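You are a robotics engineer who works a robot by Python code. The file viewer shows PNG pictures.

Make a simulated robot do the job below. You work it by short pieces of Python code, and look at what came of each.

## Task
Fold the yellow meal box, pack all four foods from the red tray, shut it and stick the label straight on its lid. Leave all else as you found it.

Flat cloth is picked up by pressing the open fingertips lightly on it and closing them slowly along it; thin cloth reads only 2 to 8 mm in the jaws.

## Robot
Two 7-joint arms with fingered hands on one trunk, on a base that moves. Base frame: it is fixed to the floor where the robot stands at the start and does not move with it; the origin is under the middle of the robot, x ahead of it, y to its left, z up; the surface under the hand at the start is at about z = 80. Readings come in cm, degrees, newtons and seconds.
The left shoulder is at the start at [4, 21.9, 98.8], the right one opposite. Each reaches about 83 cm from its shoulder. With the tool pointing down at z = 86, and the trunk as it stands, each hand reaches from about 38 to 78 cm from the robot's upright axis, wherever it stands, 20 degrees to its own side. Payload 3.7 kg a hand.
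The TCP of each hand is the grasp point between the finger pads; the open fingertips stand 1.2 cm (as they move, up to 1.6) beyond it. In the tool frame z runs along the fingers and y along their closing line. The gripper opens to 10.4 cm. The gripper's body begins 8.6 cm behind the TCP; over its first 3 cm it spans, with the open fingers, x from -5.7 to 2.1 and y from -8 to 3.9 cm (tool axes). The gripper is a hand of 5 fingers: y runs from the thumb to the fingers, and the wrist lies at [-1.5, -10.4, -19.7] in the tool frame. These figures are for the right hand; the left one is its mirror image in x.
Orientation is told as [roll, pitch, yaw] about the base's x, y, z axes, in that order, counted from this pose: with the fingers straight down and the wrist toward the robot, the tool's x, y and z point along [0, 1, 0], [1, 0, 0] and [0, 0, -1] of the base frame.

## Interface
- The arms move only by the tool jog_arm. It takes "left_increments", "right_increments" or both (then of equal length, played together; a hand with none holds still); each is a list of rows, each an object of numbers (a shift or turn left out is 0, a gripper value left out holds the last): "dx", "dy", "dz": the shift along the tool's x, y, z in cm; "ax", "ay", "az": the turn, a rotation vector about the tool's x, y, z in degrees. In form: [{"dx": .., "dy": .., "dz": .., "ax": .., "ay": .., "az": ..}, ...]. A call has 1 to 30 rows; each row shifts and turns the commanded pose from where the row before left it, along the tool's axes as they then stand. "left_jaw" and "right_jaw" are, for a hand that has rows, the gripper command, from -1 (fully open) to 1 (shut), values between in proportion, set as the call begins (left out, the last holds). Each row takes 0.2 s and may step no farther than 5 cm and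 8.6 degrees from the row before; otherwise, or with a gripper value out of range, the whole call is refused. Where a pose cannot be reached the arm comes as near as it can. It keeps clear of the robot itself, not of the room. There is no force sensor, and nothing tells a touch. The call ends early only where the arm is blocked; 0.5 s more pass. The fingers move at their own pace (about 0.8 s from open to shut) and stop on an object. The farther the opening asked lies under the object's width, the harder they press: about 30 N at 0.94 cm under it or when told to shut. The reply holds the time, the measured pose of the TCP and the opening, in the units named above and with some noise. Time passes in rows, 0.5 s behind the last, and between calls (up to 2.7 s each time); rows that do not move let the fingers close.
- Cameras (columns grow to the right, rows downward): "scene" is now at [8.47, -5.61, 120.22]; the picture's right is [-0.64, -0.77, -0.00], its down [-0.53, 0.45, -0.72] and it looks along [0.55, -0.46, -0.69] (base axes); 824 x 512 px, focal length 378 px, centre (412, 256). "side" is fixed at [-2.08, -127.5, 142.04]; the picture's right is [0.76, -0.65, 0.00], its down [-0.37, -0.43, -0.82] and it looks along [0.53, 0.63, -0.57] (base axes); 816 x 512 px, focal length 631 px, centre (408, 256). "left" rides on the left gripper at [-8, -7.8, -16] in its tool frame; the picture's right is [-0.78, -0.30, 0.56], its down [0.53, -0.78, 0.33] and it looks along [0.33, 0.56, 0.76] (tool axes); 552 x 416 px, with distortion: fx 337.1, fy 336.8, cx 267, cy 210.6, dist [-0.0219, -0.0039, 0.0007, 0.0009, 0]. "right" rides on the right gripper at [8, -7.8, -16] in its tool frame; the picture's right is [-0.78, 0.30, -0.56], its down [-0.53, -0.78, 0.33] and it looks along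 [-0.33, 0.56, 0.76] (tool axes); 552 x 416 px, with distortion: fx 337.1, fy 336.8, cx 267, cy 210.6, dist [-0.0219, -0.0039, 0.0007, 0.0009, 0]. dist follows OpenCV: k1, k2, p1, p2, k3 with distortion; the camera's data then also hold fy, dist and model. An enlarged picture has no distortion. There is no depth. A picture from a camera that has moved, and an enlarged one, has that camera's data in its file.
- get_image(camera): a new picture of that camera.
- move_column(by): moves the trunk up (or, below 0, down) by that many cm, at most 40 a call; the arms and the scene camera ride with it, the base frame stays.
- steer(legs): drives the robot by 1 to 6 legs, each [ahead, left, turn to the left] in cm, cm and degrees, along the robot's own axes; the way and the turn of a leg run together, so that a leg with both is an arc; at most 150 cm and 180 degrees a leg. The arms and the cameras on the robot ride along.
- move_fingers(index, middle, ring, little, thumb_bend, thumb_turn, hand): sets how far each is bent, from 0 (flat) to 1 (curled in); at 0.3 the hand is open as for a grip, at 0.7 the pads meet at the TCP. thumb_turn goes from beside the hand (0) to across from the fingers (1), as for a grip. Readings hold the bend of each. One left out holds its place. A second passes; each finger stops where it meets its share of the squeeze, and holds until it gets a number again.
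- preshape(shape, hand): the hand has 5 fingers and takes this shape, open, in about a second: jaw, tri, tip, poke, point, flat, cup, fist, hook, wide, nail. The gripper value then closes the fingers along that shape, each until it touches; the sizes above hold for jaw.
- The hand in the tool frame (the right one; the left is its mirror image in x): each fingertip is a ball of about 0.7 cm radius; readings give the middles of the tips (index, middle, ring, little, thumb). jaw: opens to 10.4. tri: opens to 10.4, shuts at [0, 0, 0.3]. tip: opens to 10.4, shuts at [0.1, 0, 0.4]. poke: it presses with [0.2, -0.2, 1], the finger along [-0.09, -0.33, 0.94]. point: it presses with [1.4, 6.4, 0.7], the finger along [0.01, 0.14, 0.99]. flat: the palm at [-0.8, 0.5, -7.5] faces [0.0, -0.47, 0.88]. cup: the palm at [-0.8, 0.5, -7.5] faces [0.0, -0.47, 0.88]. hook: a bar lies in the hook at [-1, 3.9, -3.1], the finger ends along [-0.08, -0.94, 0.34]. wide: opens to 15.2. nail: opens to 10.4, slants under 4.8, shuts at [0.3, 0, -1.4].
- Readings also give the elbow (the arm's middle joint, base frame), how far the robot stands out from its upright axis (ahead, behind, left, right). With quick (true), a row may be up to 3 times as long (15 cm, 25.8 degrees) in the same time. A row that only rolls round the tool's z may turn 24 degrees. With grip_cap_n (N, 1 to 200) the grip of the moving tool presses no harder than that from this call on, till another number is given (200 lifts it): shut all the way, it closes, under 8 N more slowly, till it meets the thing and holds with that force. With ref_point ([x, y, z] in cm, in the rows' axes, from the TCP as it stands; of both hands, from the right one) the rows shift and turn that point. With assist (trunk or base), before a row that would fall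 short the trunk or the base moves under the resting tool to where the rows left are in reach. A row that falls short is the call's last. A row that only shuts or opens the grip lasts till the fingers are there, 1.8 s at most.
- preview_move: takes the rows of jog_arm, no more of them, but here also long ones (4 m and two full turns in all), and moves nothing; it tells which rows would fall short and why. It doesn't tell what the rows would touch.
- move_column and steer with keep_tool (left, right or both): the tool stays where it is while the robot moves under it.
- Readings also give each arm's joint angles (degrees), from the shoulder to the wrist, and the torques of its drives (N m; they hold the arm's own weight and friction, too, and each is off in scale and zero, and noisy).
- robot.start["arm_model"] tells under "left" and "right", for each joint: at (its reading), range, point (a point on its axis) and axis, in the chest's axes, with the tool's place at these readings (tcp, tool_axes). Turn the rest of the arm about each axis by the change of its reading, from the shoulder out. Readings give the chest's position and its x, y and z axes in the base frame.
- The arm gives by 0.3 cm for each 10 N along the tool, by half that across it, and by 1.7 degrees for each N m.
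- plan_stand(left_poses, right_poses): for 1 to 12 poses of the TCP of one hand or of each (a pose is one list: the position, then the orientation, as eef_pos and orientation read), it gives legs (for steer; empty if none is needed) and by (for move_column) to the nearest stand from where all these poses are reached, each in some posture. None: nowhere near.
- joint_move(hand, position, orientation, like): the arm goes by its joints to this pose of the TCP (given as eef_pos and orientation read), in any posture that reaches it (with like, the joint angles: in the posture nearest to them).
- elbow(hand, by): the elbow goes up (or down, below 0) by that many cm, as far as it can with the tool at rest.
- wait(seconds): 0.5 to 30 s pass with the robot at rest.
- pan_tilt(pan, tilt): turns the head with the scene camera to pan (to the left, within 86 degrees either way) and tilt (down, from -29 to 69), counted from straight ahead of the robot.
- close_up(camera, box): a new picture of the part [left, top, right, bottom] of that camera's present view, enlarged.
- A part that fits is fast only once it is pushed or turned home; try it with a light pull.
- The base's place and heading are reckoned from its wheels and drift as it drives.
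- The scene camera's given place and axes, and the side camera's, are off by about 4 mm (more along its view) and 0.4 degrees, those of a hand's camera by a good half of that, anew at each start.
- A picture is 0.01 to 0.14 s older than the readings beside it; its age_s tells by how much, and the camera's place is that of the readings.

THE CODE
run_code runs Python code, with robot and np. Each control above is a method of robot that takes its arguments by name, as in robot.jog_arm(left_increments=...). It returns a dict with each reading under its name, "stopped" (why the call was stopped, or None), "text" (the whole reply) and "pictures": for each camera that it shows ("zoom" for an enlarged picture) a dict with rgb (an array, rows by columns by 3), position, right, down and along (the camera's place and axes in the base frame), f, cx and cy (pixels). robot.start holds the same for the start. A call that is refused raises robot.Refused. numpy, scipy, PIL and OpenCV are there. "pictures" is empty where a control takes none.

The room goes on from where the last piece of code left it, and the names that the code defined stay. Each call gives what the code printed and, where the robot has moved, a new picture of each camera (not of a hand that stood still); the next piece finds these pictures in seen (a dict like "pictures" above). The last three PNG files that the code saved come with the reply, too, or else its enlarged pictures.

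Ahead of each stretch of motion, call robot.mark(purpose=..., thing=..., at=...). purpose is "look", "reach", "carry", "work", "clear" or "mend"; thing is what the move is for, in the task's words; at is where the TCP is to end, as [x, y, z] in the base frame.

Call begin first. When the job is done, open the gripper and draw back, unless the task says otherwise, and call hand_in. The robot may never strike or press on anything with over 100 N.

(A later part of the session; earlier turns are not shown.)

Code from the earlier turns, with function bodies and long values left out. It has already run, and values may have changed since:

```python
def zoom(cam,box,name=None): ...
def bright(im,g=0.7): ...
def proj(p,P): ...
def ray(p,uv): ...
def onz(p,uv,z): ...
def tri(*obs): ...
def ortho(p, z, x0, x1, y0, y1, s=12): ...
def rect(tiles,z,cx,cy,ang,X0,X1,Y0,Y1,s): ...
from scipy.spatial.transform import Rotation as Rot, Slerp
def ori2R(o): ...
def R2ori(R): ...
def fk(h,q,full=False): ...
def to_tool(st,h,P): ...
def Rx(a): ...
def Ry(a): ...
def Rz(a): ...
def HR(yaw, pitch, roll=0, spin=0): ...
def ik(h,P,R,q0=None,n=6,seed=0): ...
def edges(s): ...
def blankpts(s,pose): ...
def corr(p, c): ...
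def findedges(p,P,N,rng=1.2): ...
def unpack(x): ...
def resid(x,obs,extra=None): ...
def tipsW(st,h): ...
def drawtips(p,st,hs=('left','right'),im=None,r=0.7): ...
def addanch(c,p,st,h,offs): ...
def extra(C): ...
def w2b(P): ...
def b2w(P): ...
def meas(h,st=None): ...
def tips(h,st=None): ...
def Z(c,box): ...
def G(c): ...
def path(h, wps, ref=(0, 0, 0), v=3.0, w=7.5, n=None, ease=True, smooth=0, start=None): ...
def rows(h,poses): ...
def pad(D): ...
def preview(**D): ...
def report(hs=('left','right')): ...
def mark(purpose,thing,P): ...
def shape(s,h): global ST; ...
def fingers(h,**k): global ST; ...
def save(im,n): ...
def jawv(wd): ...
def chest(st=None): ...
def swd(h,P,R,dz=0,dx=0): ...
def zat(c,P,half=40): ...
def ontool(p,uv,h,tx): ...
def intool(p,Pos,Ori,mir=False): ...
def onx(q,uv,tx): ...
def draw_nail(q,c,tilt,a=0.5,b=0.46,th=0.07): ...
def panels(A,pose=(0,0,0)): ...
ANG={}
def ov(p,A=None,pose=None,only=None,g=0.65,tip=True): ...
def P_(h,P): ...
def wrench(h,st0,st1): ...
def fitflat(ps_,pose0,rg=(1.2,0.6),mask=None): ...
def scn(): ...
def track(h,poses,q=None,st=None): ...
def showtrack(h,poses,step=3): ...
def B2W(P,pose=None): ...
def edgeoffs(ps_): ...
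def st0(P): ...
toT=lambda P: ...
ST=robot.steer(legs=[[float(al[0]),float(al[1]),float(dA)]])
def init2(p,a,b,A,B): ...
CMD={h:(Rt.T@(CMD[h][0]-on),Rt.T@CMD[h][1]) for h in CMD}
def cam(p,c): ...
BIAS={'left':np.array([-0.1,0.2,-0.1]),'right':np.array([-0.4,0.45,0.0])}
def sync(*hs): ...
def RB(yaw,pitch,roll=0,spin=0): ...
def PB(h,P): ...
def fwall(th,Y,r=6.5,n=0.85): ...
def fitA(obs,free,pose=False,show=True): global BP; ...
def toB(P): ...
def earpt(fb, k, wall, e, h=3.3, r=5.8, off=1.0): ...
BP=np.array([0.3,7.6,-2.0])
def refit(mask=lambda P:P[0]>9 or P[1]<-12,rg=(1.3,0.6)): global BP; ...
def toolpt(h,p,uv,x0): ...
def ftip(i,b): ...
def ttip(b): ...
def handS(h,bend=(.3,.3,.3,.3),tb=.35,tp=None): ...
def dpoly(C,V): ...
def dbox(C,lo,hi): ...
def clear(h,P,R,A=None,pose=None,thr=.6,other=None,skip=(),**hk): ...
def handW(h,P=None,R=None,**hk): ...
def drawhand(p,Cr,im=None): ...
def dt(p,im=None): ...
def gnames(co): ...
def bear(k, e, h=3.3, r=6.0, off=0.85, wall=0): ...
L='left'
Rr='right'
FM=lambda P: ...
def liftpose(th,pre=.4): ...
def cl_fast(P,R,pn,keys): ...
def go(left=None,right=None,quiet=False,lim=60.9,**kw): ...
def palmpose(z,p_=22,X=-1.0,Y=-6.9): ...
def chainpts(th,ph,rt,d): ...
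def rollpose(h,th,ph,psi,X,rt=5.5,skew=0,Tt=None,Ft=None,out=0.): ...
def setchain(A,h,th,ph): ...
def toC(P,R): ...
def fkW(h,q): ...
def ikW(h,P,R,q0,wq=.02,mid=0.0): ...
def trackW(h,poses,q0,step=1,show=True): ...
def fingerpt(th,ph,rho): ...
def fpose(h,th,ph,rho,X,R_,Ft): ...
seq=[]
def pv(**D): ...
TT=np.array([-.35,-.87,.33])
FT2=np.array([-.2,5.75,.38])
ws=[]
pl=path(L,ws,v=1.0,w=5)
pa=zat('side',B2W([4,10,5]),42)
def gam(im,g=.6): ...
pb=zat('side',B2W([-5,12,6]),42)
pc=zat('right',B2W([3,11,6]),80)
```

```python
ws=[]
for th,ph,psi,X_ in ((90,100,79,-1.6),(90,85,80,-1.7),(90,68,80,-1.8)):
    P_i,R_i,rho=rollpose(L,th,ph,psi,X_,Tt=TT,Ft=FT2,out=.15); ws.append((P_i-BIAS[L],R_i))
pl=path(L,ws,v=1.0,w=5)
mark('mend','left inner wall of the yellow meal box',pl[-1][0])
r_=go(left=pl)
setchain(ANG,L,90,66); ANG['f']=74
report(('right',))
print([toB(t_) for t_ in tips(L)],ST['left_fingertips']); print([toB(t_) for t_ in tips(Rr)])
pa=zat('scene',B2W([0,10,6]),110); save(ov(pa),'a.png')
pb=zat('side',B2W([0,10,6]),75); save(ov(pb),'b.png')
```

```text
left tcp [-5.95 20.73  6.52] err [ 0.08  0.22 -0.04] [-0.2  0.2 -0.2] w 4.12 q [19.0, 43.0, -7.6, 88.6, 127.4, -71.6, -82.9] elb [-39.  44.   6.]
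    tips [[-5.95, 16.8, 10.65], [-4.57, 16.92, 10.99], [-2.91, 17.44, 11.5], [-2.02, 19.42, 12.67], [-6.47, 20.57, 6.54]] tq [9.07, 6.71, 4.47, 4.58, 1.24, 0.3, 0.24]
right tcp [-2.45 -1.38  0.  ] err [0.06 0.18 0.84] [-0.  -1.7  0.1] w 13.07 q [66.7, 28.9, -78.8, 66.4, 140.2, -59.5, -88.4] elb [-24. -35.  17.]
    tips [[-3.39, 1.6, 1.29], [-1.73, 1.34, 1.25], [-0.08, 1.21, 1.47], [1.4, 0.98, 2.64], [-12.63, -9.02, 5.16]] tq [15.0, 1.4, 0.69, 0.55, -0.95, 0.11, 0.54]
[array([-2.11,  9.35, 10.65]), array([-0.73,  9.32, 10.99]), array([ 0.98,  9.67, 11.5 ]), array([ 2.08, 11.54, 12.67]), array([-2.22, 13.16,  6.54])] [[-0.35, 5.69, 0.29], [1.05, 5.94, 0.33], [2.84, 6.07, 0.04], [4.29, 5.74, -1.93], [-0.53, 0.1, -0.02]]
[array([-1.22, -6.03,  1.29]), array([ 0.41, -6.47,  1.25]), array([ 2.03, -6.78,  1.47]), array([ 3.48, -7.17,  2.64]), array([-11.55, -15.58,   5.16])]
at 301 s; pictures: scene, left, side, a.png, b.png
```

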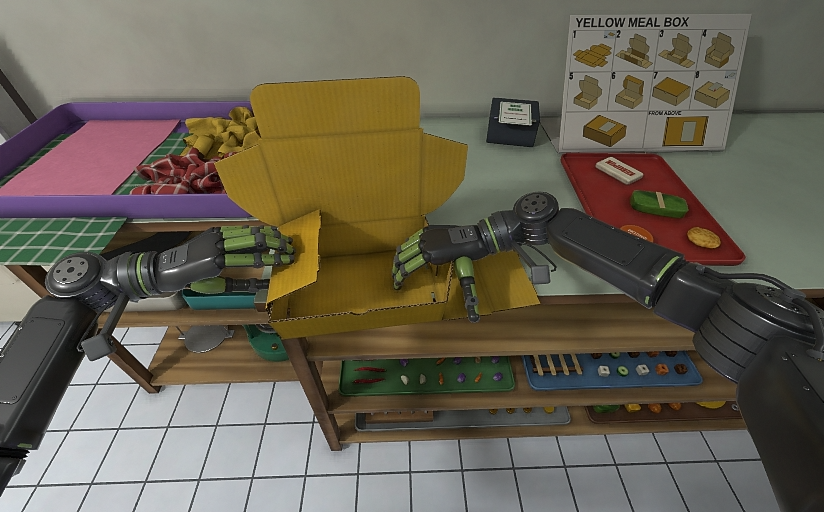

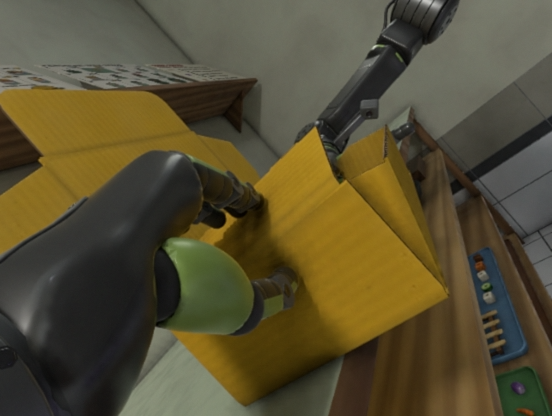

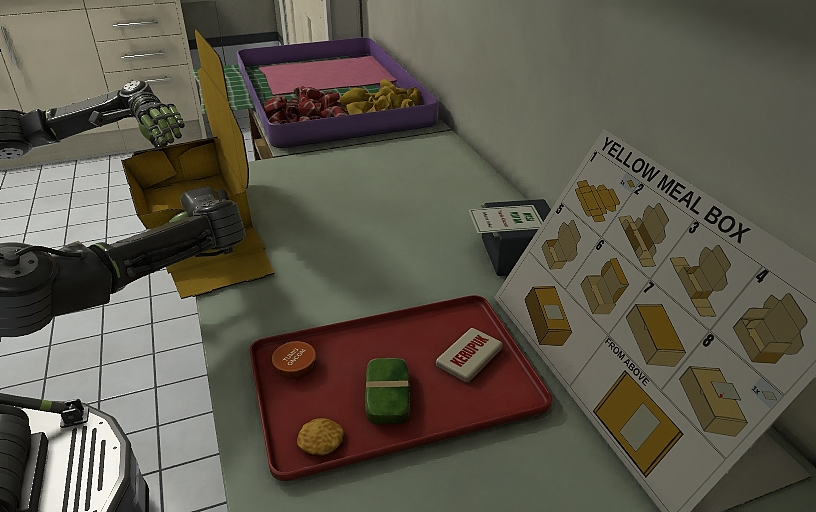

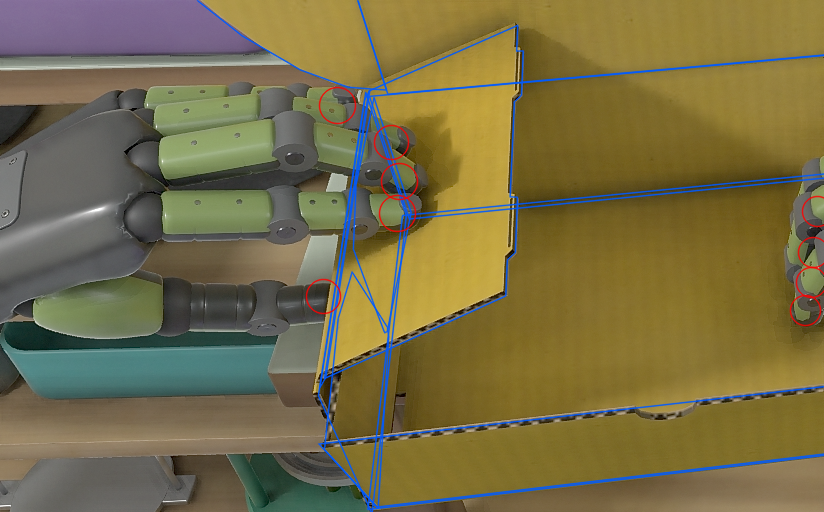

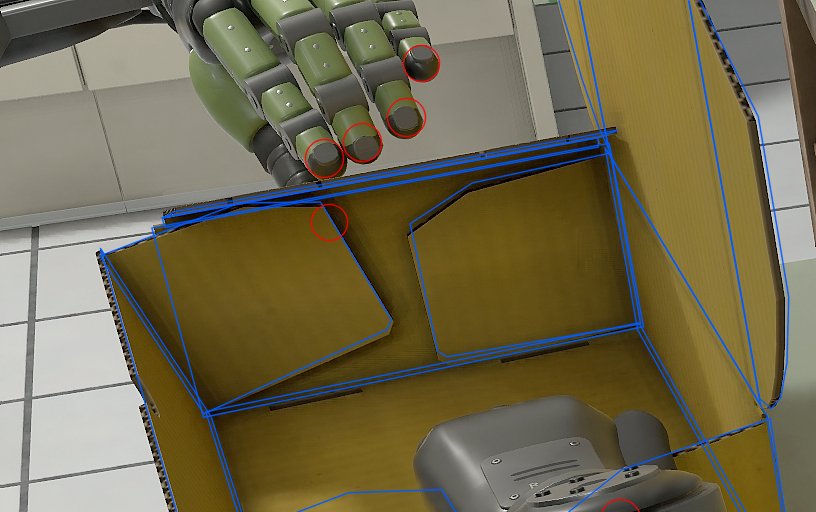

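```python
tpL=np.array([[-.6,5.8,.3],[1.07,5.88,.38],[2.78,5.97,0],[4.29,5.74,-1.93],[-.35,-.87,.33]])
CL,rL,nL=handS(L,tp=tpL); nL=np.array(nL)
def forcedphi(h,P,R,C_,r_,nm,A,th=90):
    s_='l' if h=='left' else 'r'; Cw=P+C_@R.T; m_=~np.char.startswith(nm,'th')
    for ph in range(180,20,-2):
        setchain(A,h,th,ph); d_=dpoly(Cw[m_],panels(A,BP)['i'+s_])-r_[m_]-.14
        if d_.min()<0: return ph+2,nm[m_][d_.argmin()]
    return None,None
A0=dict(ANG); oR=handW(Rr)
wb=[((-6.5,13.6,5.2),-60,52,74),((-10.5,13.5,4.7),-42,51,74),((-10.55,11.3,5.0),-36,55,74),((-8.9,11.0,5.3),-38,52,90),((-8.9,11,5.2),-42,40,90),((-8.9,11,5.1),-46,26,90),((-8.9,11,5.0),-50,12,90),((-8.9,11,4.8),-52,0,90)]
ws=[]
for T_,yw,pt,fw in wb:
    R_=RB(yw,pt); P_i=B2W(T_)-R_@TT; ws.append((P_i-BIAS[L],R_)); A0['f']=fw
    ph,who=forcedphi(L,P_i,R_,CL,rL,nL,A0); setchain(A0,L,90,ph or 45)
    print(T_,'phi',ph,who,'idx',toB(P_i+R_@tpL[0]),round(swd(L,P_i,R_),1),clear(L,P_i,R_,A0,tp=tpL,other=oR,thr=.5,skip=('il',)))
pl=path(L,ws,v=1.3,w=6); print(len(pl),pv(left=pl))
qs=trackW(L,pl,ST['left_joint angles'],2)
```

```text
(-6.5, 13.6, 5.2) phi 62 indextip idx [-4.68  9.94 10.47] 35.8 {}
(-10.5, 13.5, 4.7) phi 68 indextip idx [-7.57 10.52  9.9 ] 27.3 {}
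(-10.55, 11.3, 5.0) phi 70 indextip idx [-7.62  8.86 10.48] 25.9 {'f:thumbtip': 0.22, 'fl:thumbtip': 0.26}
(-8.9, 11.0, 5.3) phi 72 indextip idx [-5.84  8.29 10.57] 26.6 {'f:thumb': 0.47, 'f:thumbtip': 0.0, 'fl:thumb': 0.44, 'fl:thumbtip': 0.31, 'sl:thumb': 0.48, 'sl:thumbtip': 0.5}
(-8.9, 11, 5.2) phi 86 indextip idx [-5.28  7.41  9.51] 25.7 {'f:thumb': 0.41, 'f:thumbtip': 0.0, 'fl:thumb': 0.38, 'fl:thumbtip': 0.31, 'sl:thumb': 0.42, 'sl:thumbtip': 0.5}
(-8.9, 11, 5.1) phi 106 middletip idx [-4.92  6.52  8.05] 26.3 {'f:thumb': 0.32, 'f:thumbtip': 0.0, 'fl:thumb': 0.31, 'fl:thumbtip': 0.31, 'sl:thumb': 0.38, 'sl:thumbtip': 0.5}
(-8.9, 11, 5.0) phi 122 ringtip idx [-4.9   5.85  6.42] 28.4 {'f:thumb': 0.21, 'f:thumbtip': 0.0, 'fl:thumb1': 0.49, 'fl:thumb': 0.25, 'fl:thumbtip': 0.31, 'sl:thumb1': 0.41, 'sl:thumb': 0.32, 'sl:thumbtip': 0.5}
(-8.9, 11, 4.8) phi 136 ringtip idx [-4.99  5.59  4.83] 30.9 {'f:thumb1': 0.38, 'f:thumb': 0.13, 'f:thumbtip': 0.0, 'fl:thumb1': 0.27, 'fl:thumb': 0.23, 'fl:thumbtip': 0.31, 'sl:thumb1': 0.27, 'sl:thumb': 0.27, 'sl:thumbtip': 0.5}
21 21 every row is in reach
0 [ 15.  44.  -6.  93. 127. -67. -81.] elb [-40.  45.   6.] wr [-12.  42.  11.] e 0.0
2 [  1.  45.   1. 106. 124. -53. -75.] elb [-46.  45.   5.] wr [-17.  41.  10.] e 0.0
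4 [-13.  45.   7. 118. 119. -38. -69.] elb [-51.  46.   5.] wr [-23.  39.  10.] e 0.0
6 [-27.  47.   9. 130. 107. -19. -60.] elb [-56.  47.   7.] wr [-29.  36.  10.] e 0.0
8 [-30.  33.   8. 137.  75. -18. -40.] elb [-60.  41.   3.] wr [-32.  32.   9.] e 0.0
10 [-23.  26.   8. 137.  64. -27. -32.] elb [-58.  38.   1.] wr [-31.  31.  10.] e 0.0
12 [-15.  29.   9. 138.  57. -44. -19.] elb [-54.  39.   0.] wr [-29.  31.  14.] e 0.0
14 [ -5.  35.   5. 138.  55. -59.  -9.] elb [-49.  41.   1.] wr [-26.  31.  18.] e 0.0
16 [  7.  39.  -2. 136.  56. -73.  -3.] elb [-43.  43.   3.] wr [-24.  29.  21.] e 0.0
18 [ 20.  40. -10. 131.  58. -85.   1.] elb [-38.  43.   5.] wr [-21.  28.  23.] e 0.0
20 [ 30.  41. -20. 128.  60. -91.   5.] elb [-35.  43.   7.] wr [-18.  26.  25.] e 0.0
at 301 s; pictures: scene, side
```

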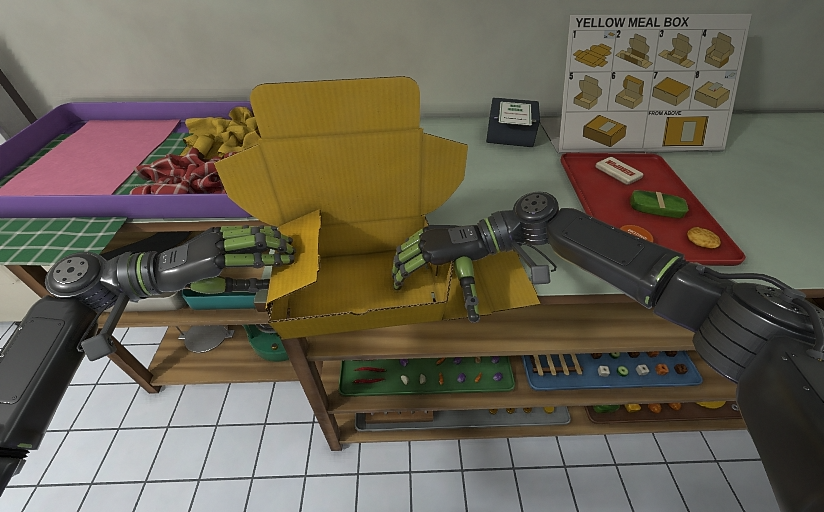

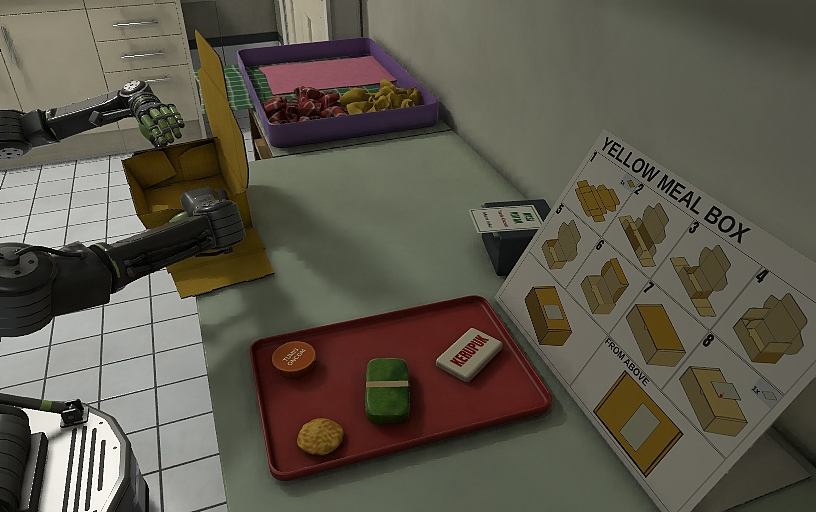

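```python
BIAS[L]=np.array([.1,.1,-.03])
wb[1]=((-10.5,13.5,4.5),-39,50,74); wb[2]=((-10.5,11.3,4.8),-34,53,74)
ws=[(PB(L,T_)-RB(yw,pt)@TT,RB(yw,pt)) for T_,yw,pt,fw in wb]
pl=path(L,ws[:4],v=1.2,w=5); s_=pv(left=pl); print(s_)
assert 'every row' in s_
mark('mend','front wall of the yellow meal box',pl[-1][0])
r_=go(left=pl)
setchain(ANG,L,90,72); ANG['f']=89
print([toB(t_) for t_ in tips(L)],ST['left_fingertips']); print([toB(t_) for t_ in tips(Rr)])
pa=zat('scene',B2W([0,2,6]),170); save(ov(pa),'a.png')
pb=zat('side',B2W([0,10,6]),75); save(ov(pb),'b.png')
```

```text
14 every row is in reach
left tcp [-12.7   17.95   6.43] err [-0.14  0.2   0.21] [-0.1  0.3 -0.2] w 4.94 q [-16.4, 69.2, -19.2, 136.4, 121.5, 20.6, -70.1] elb [-50.  52.  16.]
    tips [[-9.68, 15.81, 10.64], [-8.75, 16.83, 10.83], [-7.97, 18.37, 11.16], [-8.68, 20.53, 12.12], [-13.28, 17.68, 5.66]] tq [4.29, 7.17, 4.81, 4.34, -0.48, 0.37, 0.13]
[array([-5.93,  8.78, 10.64]), array([-4.89,  9.69, 10.83]), array([-3.95, 11.13, 11.16]), array([-4.43, 13.36, 12.12]), array([-9.3 , 11.03,  5.66])] [[-0.23, 5.59, 0.29], [1.13, 5.9, 0.37], [2.84, 6.07, 0.04], [4.29, 5.74, -1.93], [-0.53, -0.83, 0.2]]
[array([-1.23, -6.28,  1.35]), array([ 0.59, -7.07,  1.2 ]), array([ 2.02, -7.03,  1.53]), array([ 3.47, -7.41,  2.7 ]), array([-11.55, -15.84,   5.24])]
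at 306 s; pictures: scene, left, side, a.png, b.png
```

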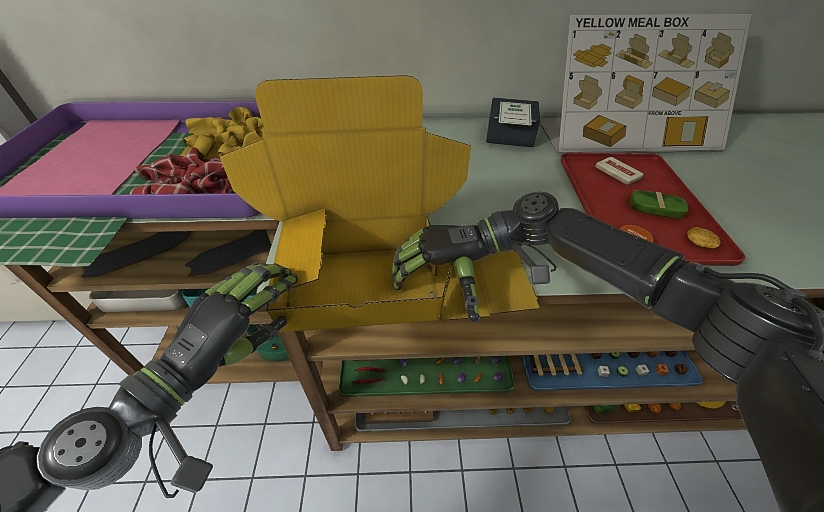

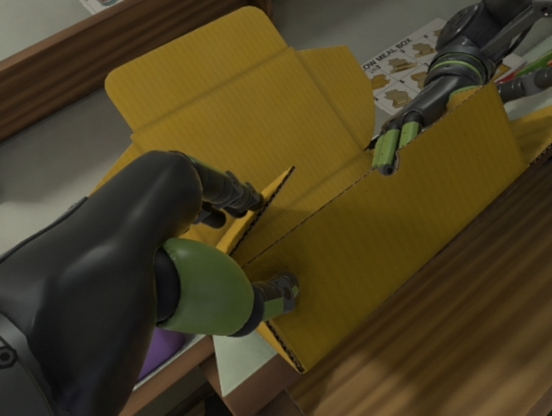

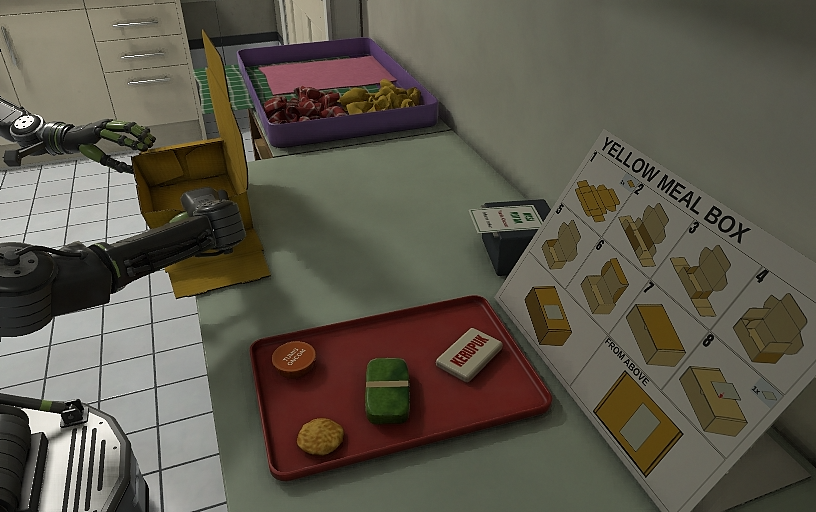

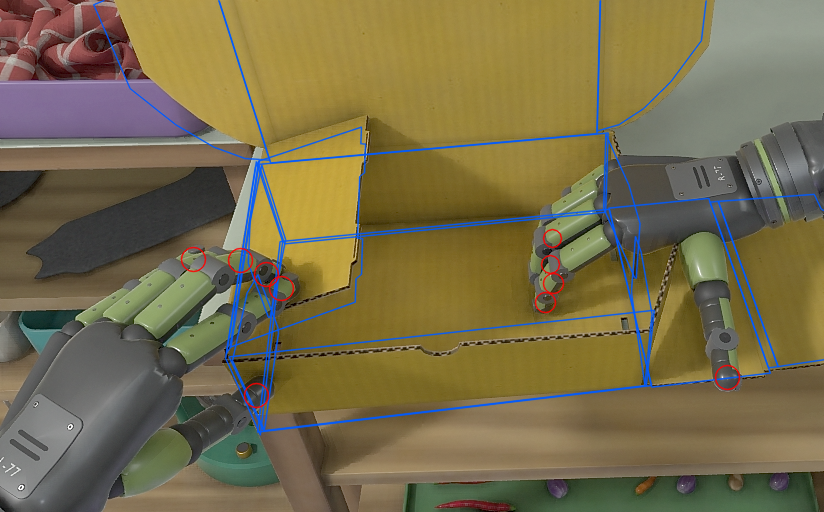

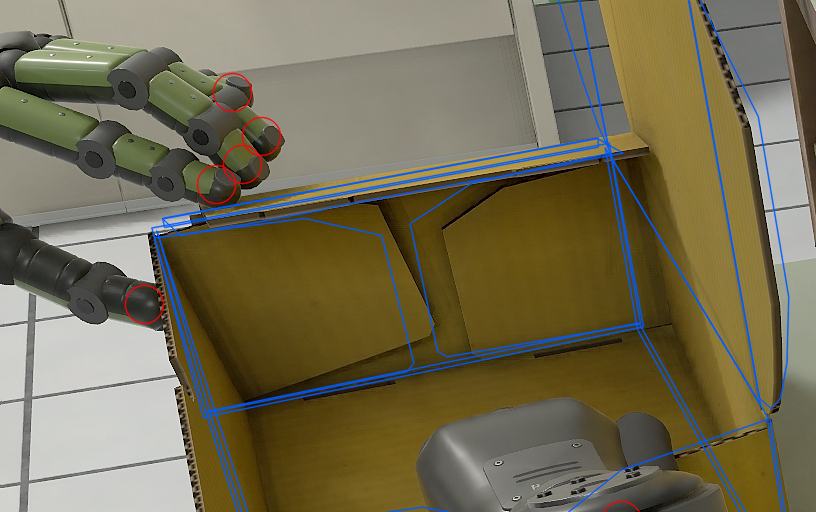

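```python
pa=zat('scene',B2W([0,-4,4]),170); pb=zat('side',B2W([0,-8,4]),110)
refit(mask=lambda P:(P[1]<-13 and P[0]<8),rg=(1.5,.8))
ANG['f']=77; ANG['fr']=65
save(ov(pa),'a.png'); save(ov(pb),'b.png')
pc=zat('scene',B2W([-3,-13,7]),45); save(ov(pc,only=['fr','br','f']),'c.png')
```

```text
fit [-2.1   7.74  3.42] 30 0.09200000000000001
at 306 s; pictures: a.png, b.png, c.png
```

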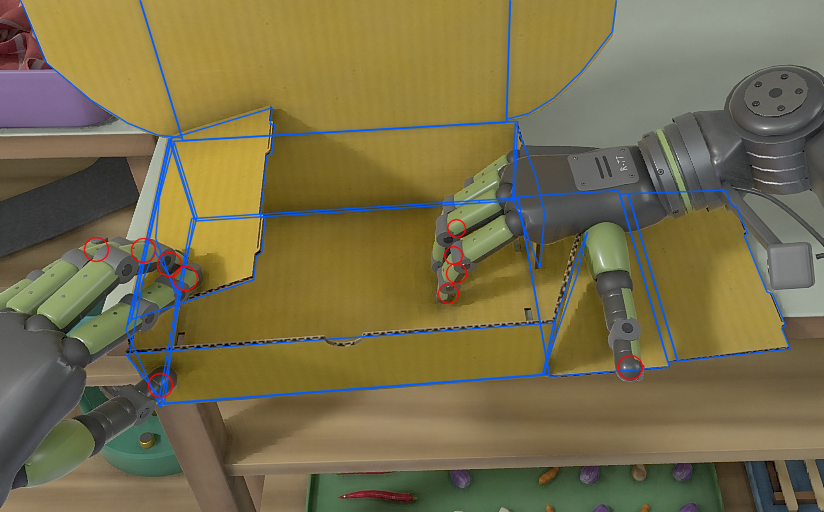

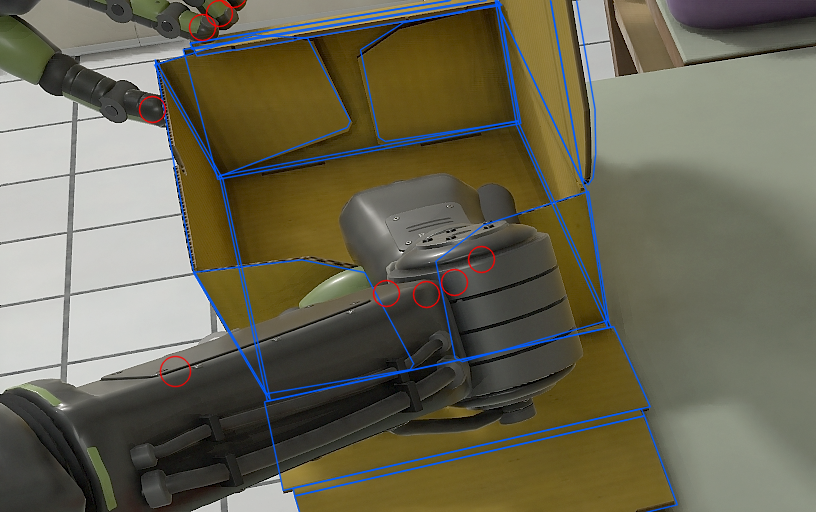

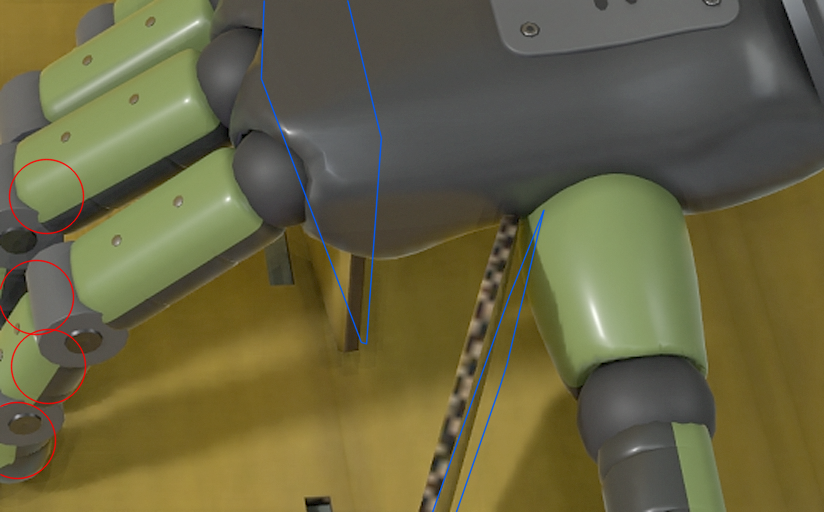

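```python
Rb=RB(0,0)@HR(0,0).T
def rotabout(P,R,C,Rm): return C+Rm@(P-C),Rm@R
Cc=B2W([3.0,-12.6,7.4]); Pm,Rm=meas(Rr); tpR=np.array(ST['right_fingertips'])
def rr(f): return Rb@Rot.from_rotvec([-np.radians(7.5*f),0,0]).as_matrix()@Rot.from_rotvec([0,np.radians(12*f),0]).as_matrix()@Rb.T
P2,R2=rotabout(Pm,Rm,Cc,rr(1)); print([toB(P2+R2@t_) for t_ in tpR]); print([toB(Pm+Rm@t_) for t_ in tpR]); print(swd(Rr,P2,R2))
A0=dict(ANG); A0.update(f=88,fr=80); print(clear(Rr,P2,R2,A0,tp=tpR,thr=.6))
Pc_,Rc_=CMD[Rr]; Cc2=Cc-(Pm-Pc_)
print(Pm-Pc_)
```

```text
[array([-2.81, -6.99,  1.67]), array([-1.03, -7.76,  1.24]), array([ 0.43, -7.65,  1.24]), array([ 2.11, -7.85,  2.11]), array([-11.63, -16.2 ,   8.78])]
[array([-1.66, -6.29,  1.35]), array([ 0.19, -7.  ,  1.2 ]), array([ 1.62, -6.88,  1.53]), array([ 3.09, -7.2 ,  2.7 ]), array([-11.5 , -16.35,   5.24])]
53.74867643141085
{'base:indextip': 0.55, 'base:middletip': 0.12, 'base:ringtip': 0.12, 'br:palm': -0.56, 'table:middletip': 0.54, 'table:ringtip': 0.54}
[ 0.08 -0.06  0.9 ]
at 306 s; pictures: none, as the robot has not moved
```

```python
def rr2(a,b): return Rb@Rot.from_rotvec([-np.radians(b),0,0]).as_matrix()@Rot.from_rotvec([0,np.radians(a),0]).as_matrix()@Rb.T
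ws=[]
for a_,b_,up in ((1.5,-1,.25),(5,-.5,.35),(9,1.5,.35),(12,4.5,.3),(12,7.5,.1),(12,8,0)):
    P_i,R_i=rotabout(Pc_,Rc_,Cc2,rr2(a_,b_)); ws.append((P_i+np.array([0,0,up]),R_i))
mark('mend','front-right ear of the yellow meal box',ws[-1][0])
r_=go(right=ws)
print([toB(t_) for t_ in tips(Rr)]); print([toB(t_) for t_ in tips(L)])
refit(mask=lambda P:(P[1]<-13 and P[0]<8),rg=(1.5,.8))
ANG['f']=80; ANG['fr']=78
pa=zat('scene',B2W([0,-4,4]),170); pb=zat('side',B2W([0,-4,6]),120)
save(ov(pa),'a.png'); save(ov(pb),'b.png')
```

```text
right tcp [-3.98 -2.42  0.77] err [-0.08  0.15  1.03] [ 0.2 -2.1  0.4] w 13.07 q [72.1, 27.8, -83.7, 65.7, 137.6, -63.7, -72.9] elb [-23. -35.  19.]
    tips [[-4.65, 0.75, 1.76], [-2.96, 0.27, 1.22], [-1.37, 0.29, 1.37], [0.31, 0.19, 2.26], [-12.98, -8.94, 8.83]] tq [12.31, 1.29, 0.31, 0.44, -1.07, -0.34, 0.48]
[array([-2.97, -6.82,  1.76]), array([-1.3 , -7.4 ,  1.22]), array([ 0.28, -7.48,  1.37]), array([ 1.95, -7.68,  2.26]), array([-11.86, -15.99,   8.83])]
[array([-6.94,  8.32, 10.35]), array([-5.93,  9.32, 10.56]), array([-5.06, 10.81, 10.89]), array([-5.65, 13.01, 11.84]), array([-10.29,  10.51,   5.38])]
fit [-2.38  7.74  4.05] 38 0.072
at 307 s; pictures: scene, right, side, a.png, b.png
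```

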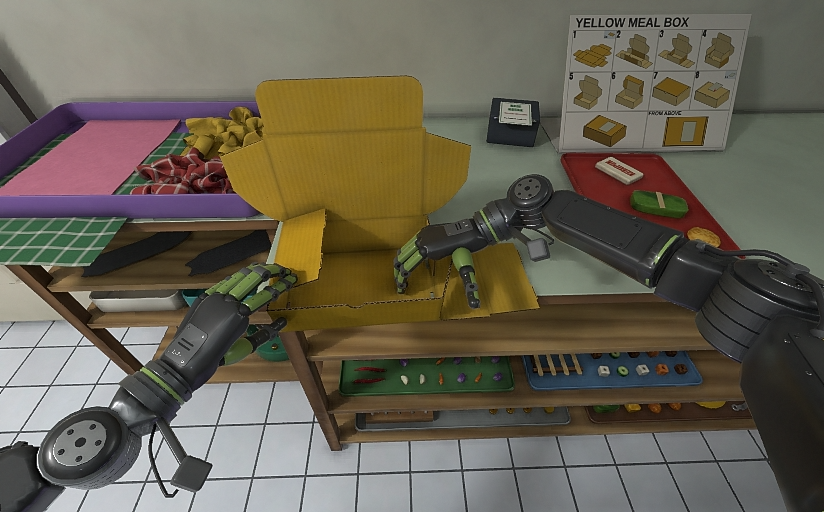

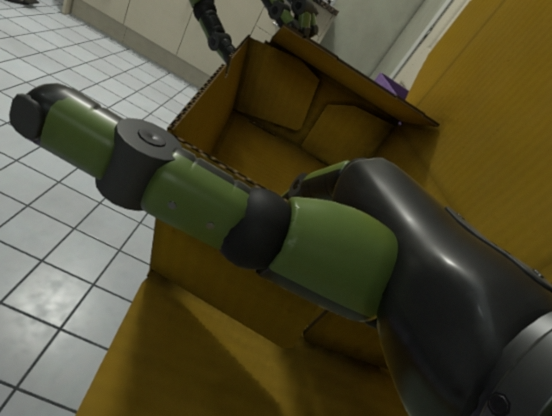

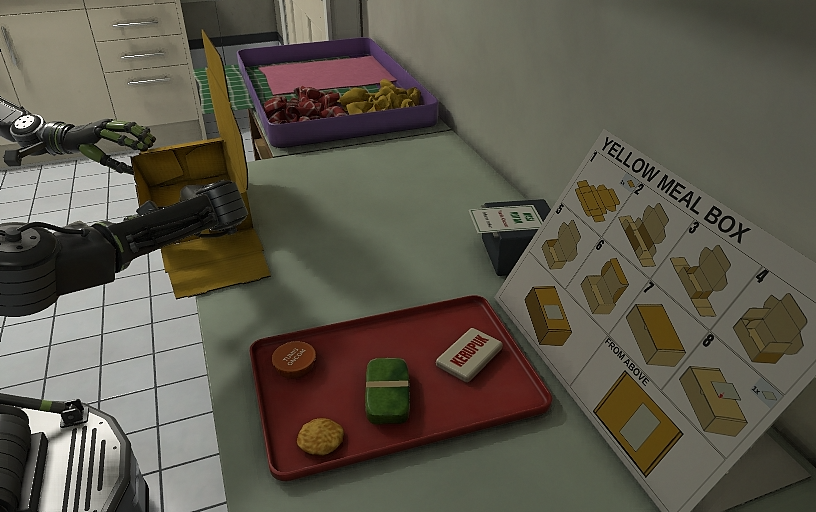

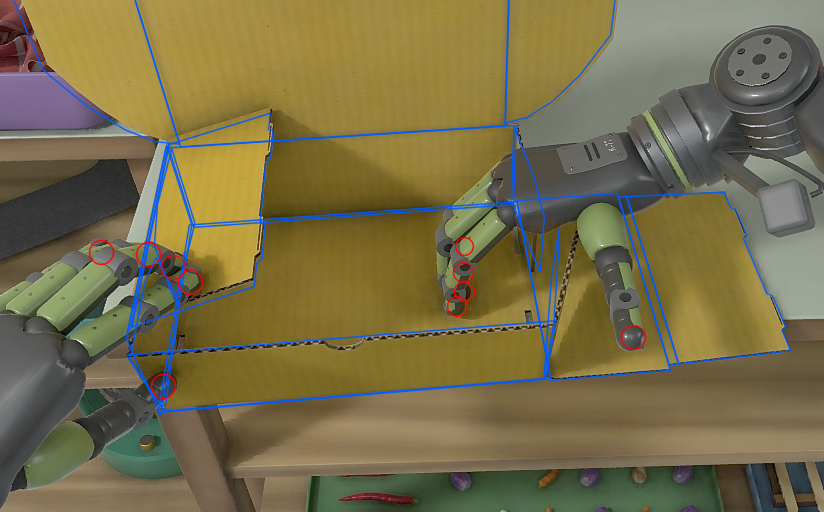

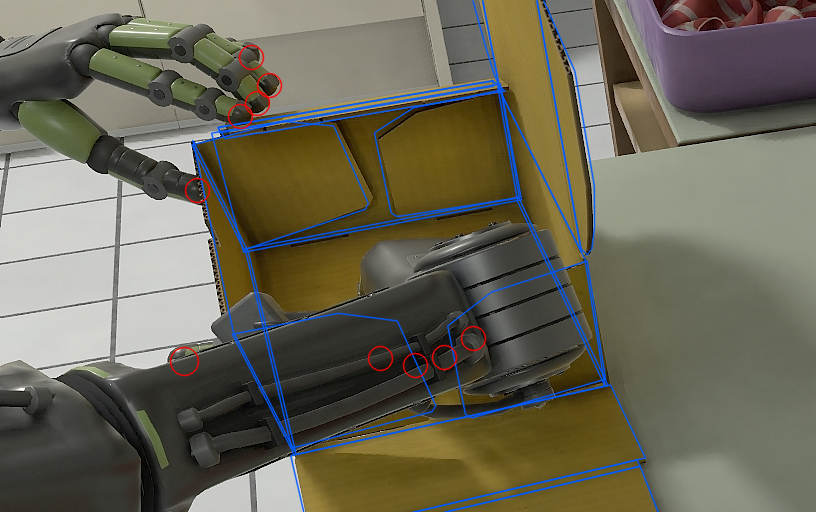

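```python
BP[:]=[-2.1,7.74,3.42]
BIAS[L]=np.array([-.1,.15,.1])
wb2=[((-8.9,10.9,5.3),-38,52),((-8.85,11,5.2),-42,40),((-8.85,11,5.1),-46,26),((-8.85,11,5.0),-50,12),((-8.85,11,4.8),-52,0),((-8.85,11,4.4),-54,-8)]
ws=[(PB(L,T_)-RB(yw,pt)@TT,RB(yw,pt)) for T_,yw,pt in wb2]
pl=path(L,ws,v=1.0,w=5); print(len(pl),pv(left=pl))
qs=trackW(L,pl,ST['left_joint angles'],2)
pl=path(L,ws[:1],n=4)
mark('mend','front wall of the yellow meal box',pl[-1][0])
r_=go(left=pl)
ANG['f']=89; ANG['fr']=70
print([toB(t_) for t_ in tips(L)],ST['left_fingertips']); print([toB(t_) for t_ in tips(Rr)])
pa=zat('scene',B2W([0,2,6]),170); save(ov(pa),'a.png')
pb=zat('side',B2W([0,10,6]),75); save(ov(pb),'b.png')
```

```text
15 15 left hand would fall short: row 8, 9, 10, 11, 12, 13, 14 (row 8: joint 3, 5 at its end (1 is at the shoulder); short by 0.1 cm and 5.0 degrees; another posture of the arm reaches the last pose; with assist the robot looks for a place from which the rows are
0 [-14.  68. -20. 135. 122.  19. -71.] elb [-49.  52.  15.] wr [-30.  31.  10.] e 0.0
2 [ -3.  74. -28. 133. 133.  16. -75.] elb [-47.  53.  18.] wr [-28.  32.  12.] e 0.0
4 [ 48.  82. -75. 133. 158.  16. -87.] elb [-43.  54.  24.] wr [-26.  32.  15.] e 0.01
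6 [ 120.   74. -147.  132.  164.   16.  -80.] elb [-39.  53.  31.] wr [-24.  31.  18.] e 0.24
8 [ 120.   69. -147.  128.  164.    9.  -78.] elb [-37.  52.  32.] wr [-21.  32.  18.] e 2.51
10 [ 111.   68. -124.  127.   71.  -30.   23.] elb [-35.  52.  31.] wr [-19.  29.  23.] e 0.01
12 [ 112.   61. -122.  122.   82.  -39.   17.] elb [-32.  50.  33.] wr [-16.  26.  25.] e 0.0
14 [ 113.   55. -122.  118.   89.  -44.   13.] elb [-30.  48.  34.] wr [-14.  24.  25.] e 0.0
left tcp [-11.09  18.11   5.98] err [ 0.02  0.04 -0.11] [-0.3  0.1 -0. ] w 4.53 q [-14.4, 66.5, -16.7, 132.0, 118.1, 12.7, -65.5] elb [-49.  52.  14.]
    tips [[-8.21, 15.81, 10.19], [-7.22, 16.83, 10.4], [-6.37, 18.32, 10.73], [-6.99, 20.52, 11.68], [-11.51, 18.06, 5.66]] tq [4.37, 7.79, 5.49, 3.56, -0.3, 0.64, 0.19]
[array([-5.62,  8.42, 10.19]), array([-4.57,  9.38, 10.4 ]), array([-3.63, 10.82, 10.73]), array([-4.12, 13.05, 11.68]), array([-8.77, 10.87,  5.66])] [[-0.27, 5.58, 0.31], [1.13, 5.9, 0.37], [2.84, 6.07, 0.04], [4.29, 5.74, -1.93], [-0.27, -0.45, -0.05]]
[array([-2.94, -6.78,  1.82]), array([-1.27, -7.36,  1.27]), array([ 0.31, -7.43,  1.42]), array([ 1.98, -7.64,  2.31]), array([-11.82, -16.  ,   8.85])]
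at 309 s; pictures: scene, left, side, a.png, b.png
```

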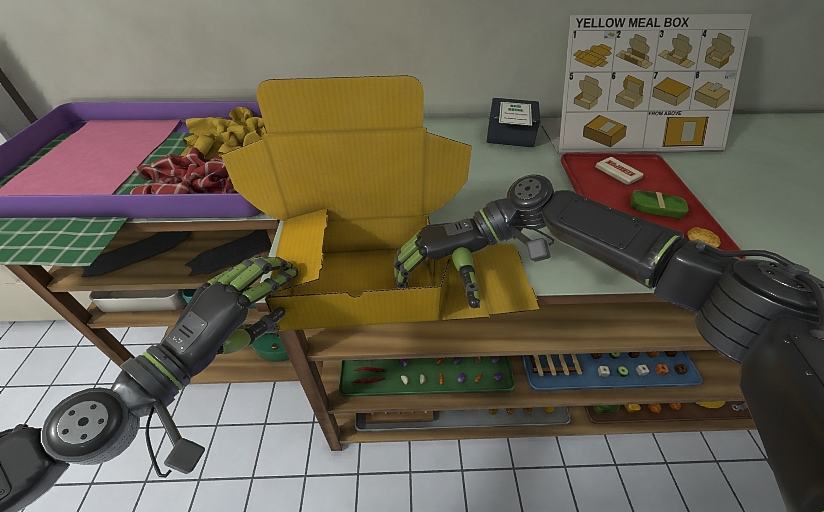

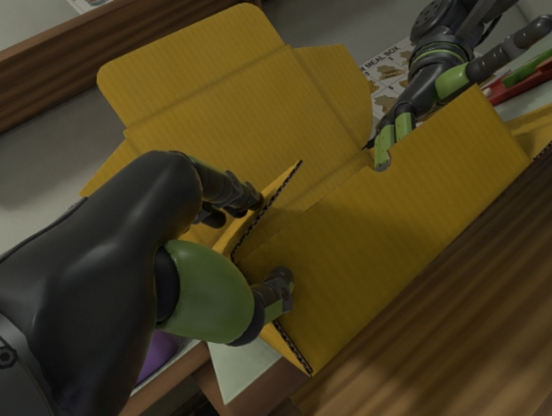

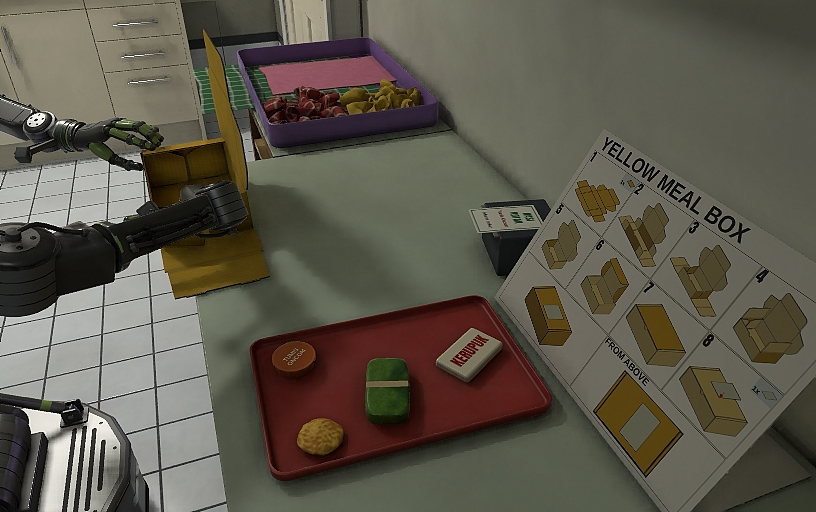

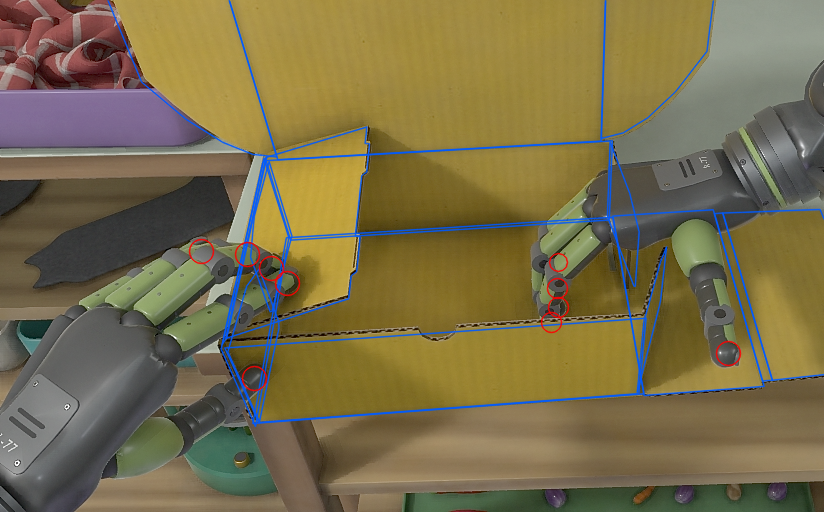

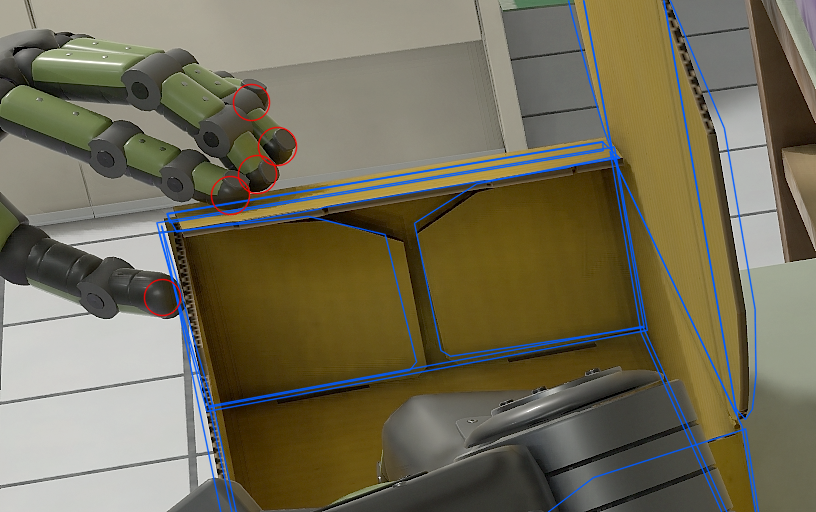

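```python
BIAS[L]=np.array([0.,.05,-.05]); ANG['f']=90.5; setchain(ANG,L,90,78)
A0=dict(ANG); oR=handW(Rr)
wb2=[((-9.0,11.0,5.3),-48,50),((-9.0,11.0,5.3),-56,46),((-9.0,11,5.2),-55,34),((-9.0,11,5.0),-52,20),((-9.0,11,4.8),-47,8),((-9.0,11,4.4),-42,-2)]
ws=[]
for T_,yw,pt in wb2:
    R_=RB(yw,pt); P_i=B2W(T_)-R_@TT; ws.append((P_i-BIAS[L],R_))
    ph,who=forcedphi(L,P_i,R_,CL,rL,nL,A0); setchain(A0,L,90,ph or 45)
    print(T_,'phi',ph,who,'ring',toB(P_i+R_@tpL[2]),round(swd(L,P_i,R_),1),clear(L,P_i,R_,A0,tp=tpL,other=oR,thr=.2,skip=('il',)))
pl=path(L,ws,v=1.0,w=5); print(len(pl),pv(left=pl))
qs=trackW(L,pl,ST['left_joint angles'],2)
```

```text
(-9.0, 11.0, 5.3) phi 76 indextip ring [-3.9  10.01 10.75] 30.8 {'f:thumbtip': 0.14}
(-9.0, 11.0, 5.3) phi 80 indextip ring [-3.88  9.01 10.45] 32.7 {'f:thumbtip': 0.14}
(-9.0, 11, 5.2) phi 94 middletip ring [-3.29  8.3   9.3 ] 31.1 {'f:thumbtip': 0.14}
(-9.0, 11, 5.0) phi 112 ringtip ring [-2.65  7.95  7.65] 30.1 {'f:thumbtip': 0.14}
(-9.0, 11, 4.8) phi 132 ringtip ring [-2.12  8.21  6.08] 30.4 {'f:thumbtip': 0.14}
(-9.0, 11, 4.4) phi 152 littletip ring [-1.82  8.74  4.49] 31.7 {'f:thumbtip': 0.14}
15 15 every row is in reach
0 [-13.  67. -16. 131. 118.   9. -65.] elb [-49.  52.  14.] wr [-28.  32.  10.] e 0.0
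2 [ 10.  79. -40. 126.  64.  13.  -1.] elb [-45.  54.  21.] wr [-25.  35.  11.] e 0.0
4 [ 40.  82. -67. 124.  28.  10.  39.] elb [-43.  54.  23.] wr [-23.  36.  14.] e 0.0
6 [ 100.   80. -125.  127.   16.    1.   60.] elb [-41.  54.  28.] wr [-22.  34.  17.] e 0.01
8 [ 110.   76. -130.  129.   60.  -12.   23.] elb [-39.  53.  29.] wr [-21.  32.  20.] e 0.0
10 [ 108.   72. -122.  129.   64.  -26.   27.] elb [-37.  52.  30.] wr [-20.  30.  22.] e 0.0
12 [ 110.   65. -121.  127.   67.  -37.   33.] elb [-34.  51.  32.] wr [-19.  27.  24.] e 0.0
14 [ 112.   60. -121.  125.   71.  -44.   36.] elb [-32.  49.  33.] wr [-18.  25.  25.] e 0.0
at 309 s; pictures: scene, side
```

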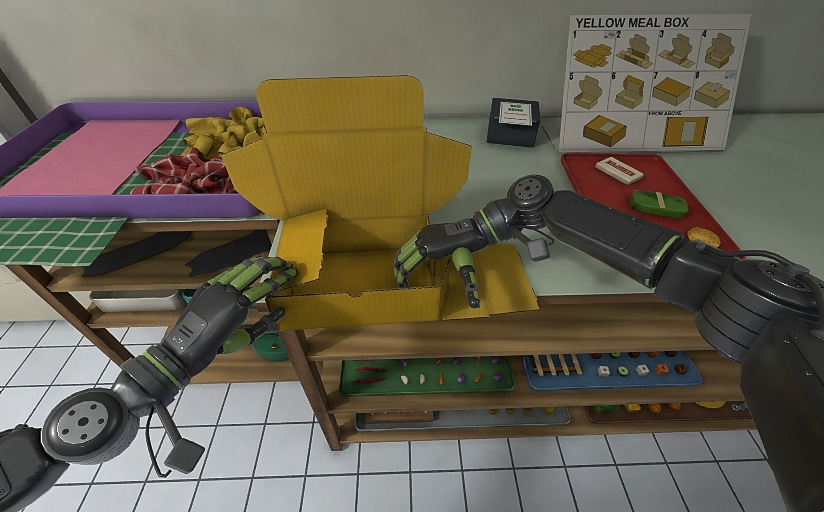

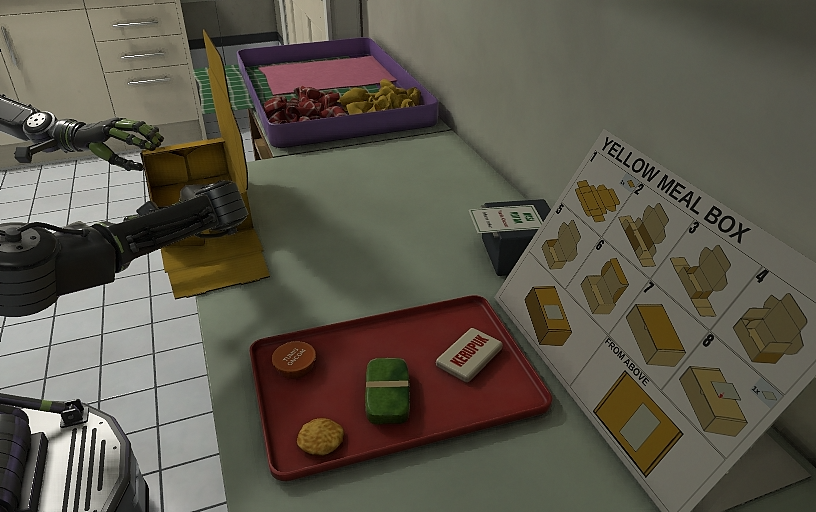

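```python
pl=path(L,ws[:4],v=.8,w=3.6); s_=pv(left=pl); print(s_); assert 'every row' in s_
mark('work','left inner wall of the yellow meal box',pl[-1][0])
r_=go(left=pl)
setchain(ANG,L,90,112)
print([toB(t_) for t_ in tips(L)],ST['left_fingertips']); print([toB(t_) for t_ in tips(Rr)])
pa=zat('scene',B2W([0,2,6]),170); save(ov(pa),'a.png')
pb=zat('side',B2W([0,10,6]),75); save(ov(pb),'b.png')
```

```text
14 every row is in reach
left tcp [-10.94  17.86   5.71] err [0.07 0.03 0.05] [-0.2 -0.2 -0.3] w 4.08 q [27.4, 70.5, -34.4, 128.4, 72.5, -39.1, 0.6] elb [-41.  52.  18.]
    tips [[-7.63, 13.65, 7.27], [-6.31, 14.2, 7.41], [-5.22, 15.45, 7.83], [-4.61, 17.13, 9.51], [-11.48, 17.4, 5.88]] tq [6.43, 6.91, 5.39, 1.12, -0.05, 0.67, 0.12]
[array([-5.17,  6.23,  7.27]), array([-3.82,  6.7 ,  7.41]), array([-2.66,  7.88,  7.83]), array([-1.94,  9.53,  9.51]), array([-8.78, 10.2 ,  5.88])] [[-0.28, 5.56, 0.39], [1.08, 6.03, 0.42], [2.72, 5.97, -0.05], [4.29, 5.74, -1.93], [-0.71, 0.06, -0.16]]
[array([-2.98, -6.8 ,  1.76]), array([-1.23, -7.51,  1.36]), array([ 0.27, -7.45,  1.36]), array([ 1.94, -7.65,  2.25]), array([-11.85, -15.96,   8.86])]
at 312 s; pictures: scene, left, side, a.png, b.png
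```

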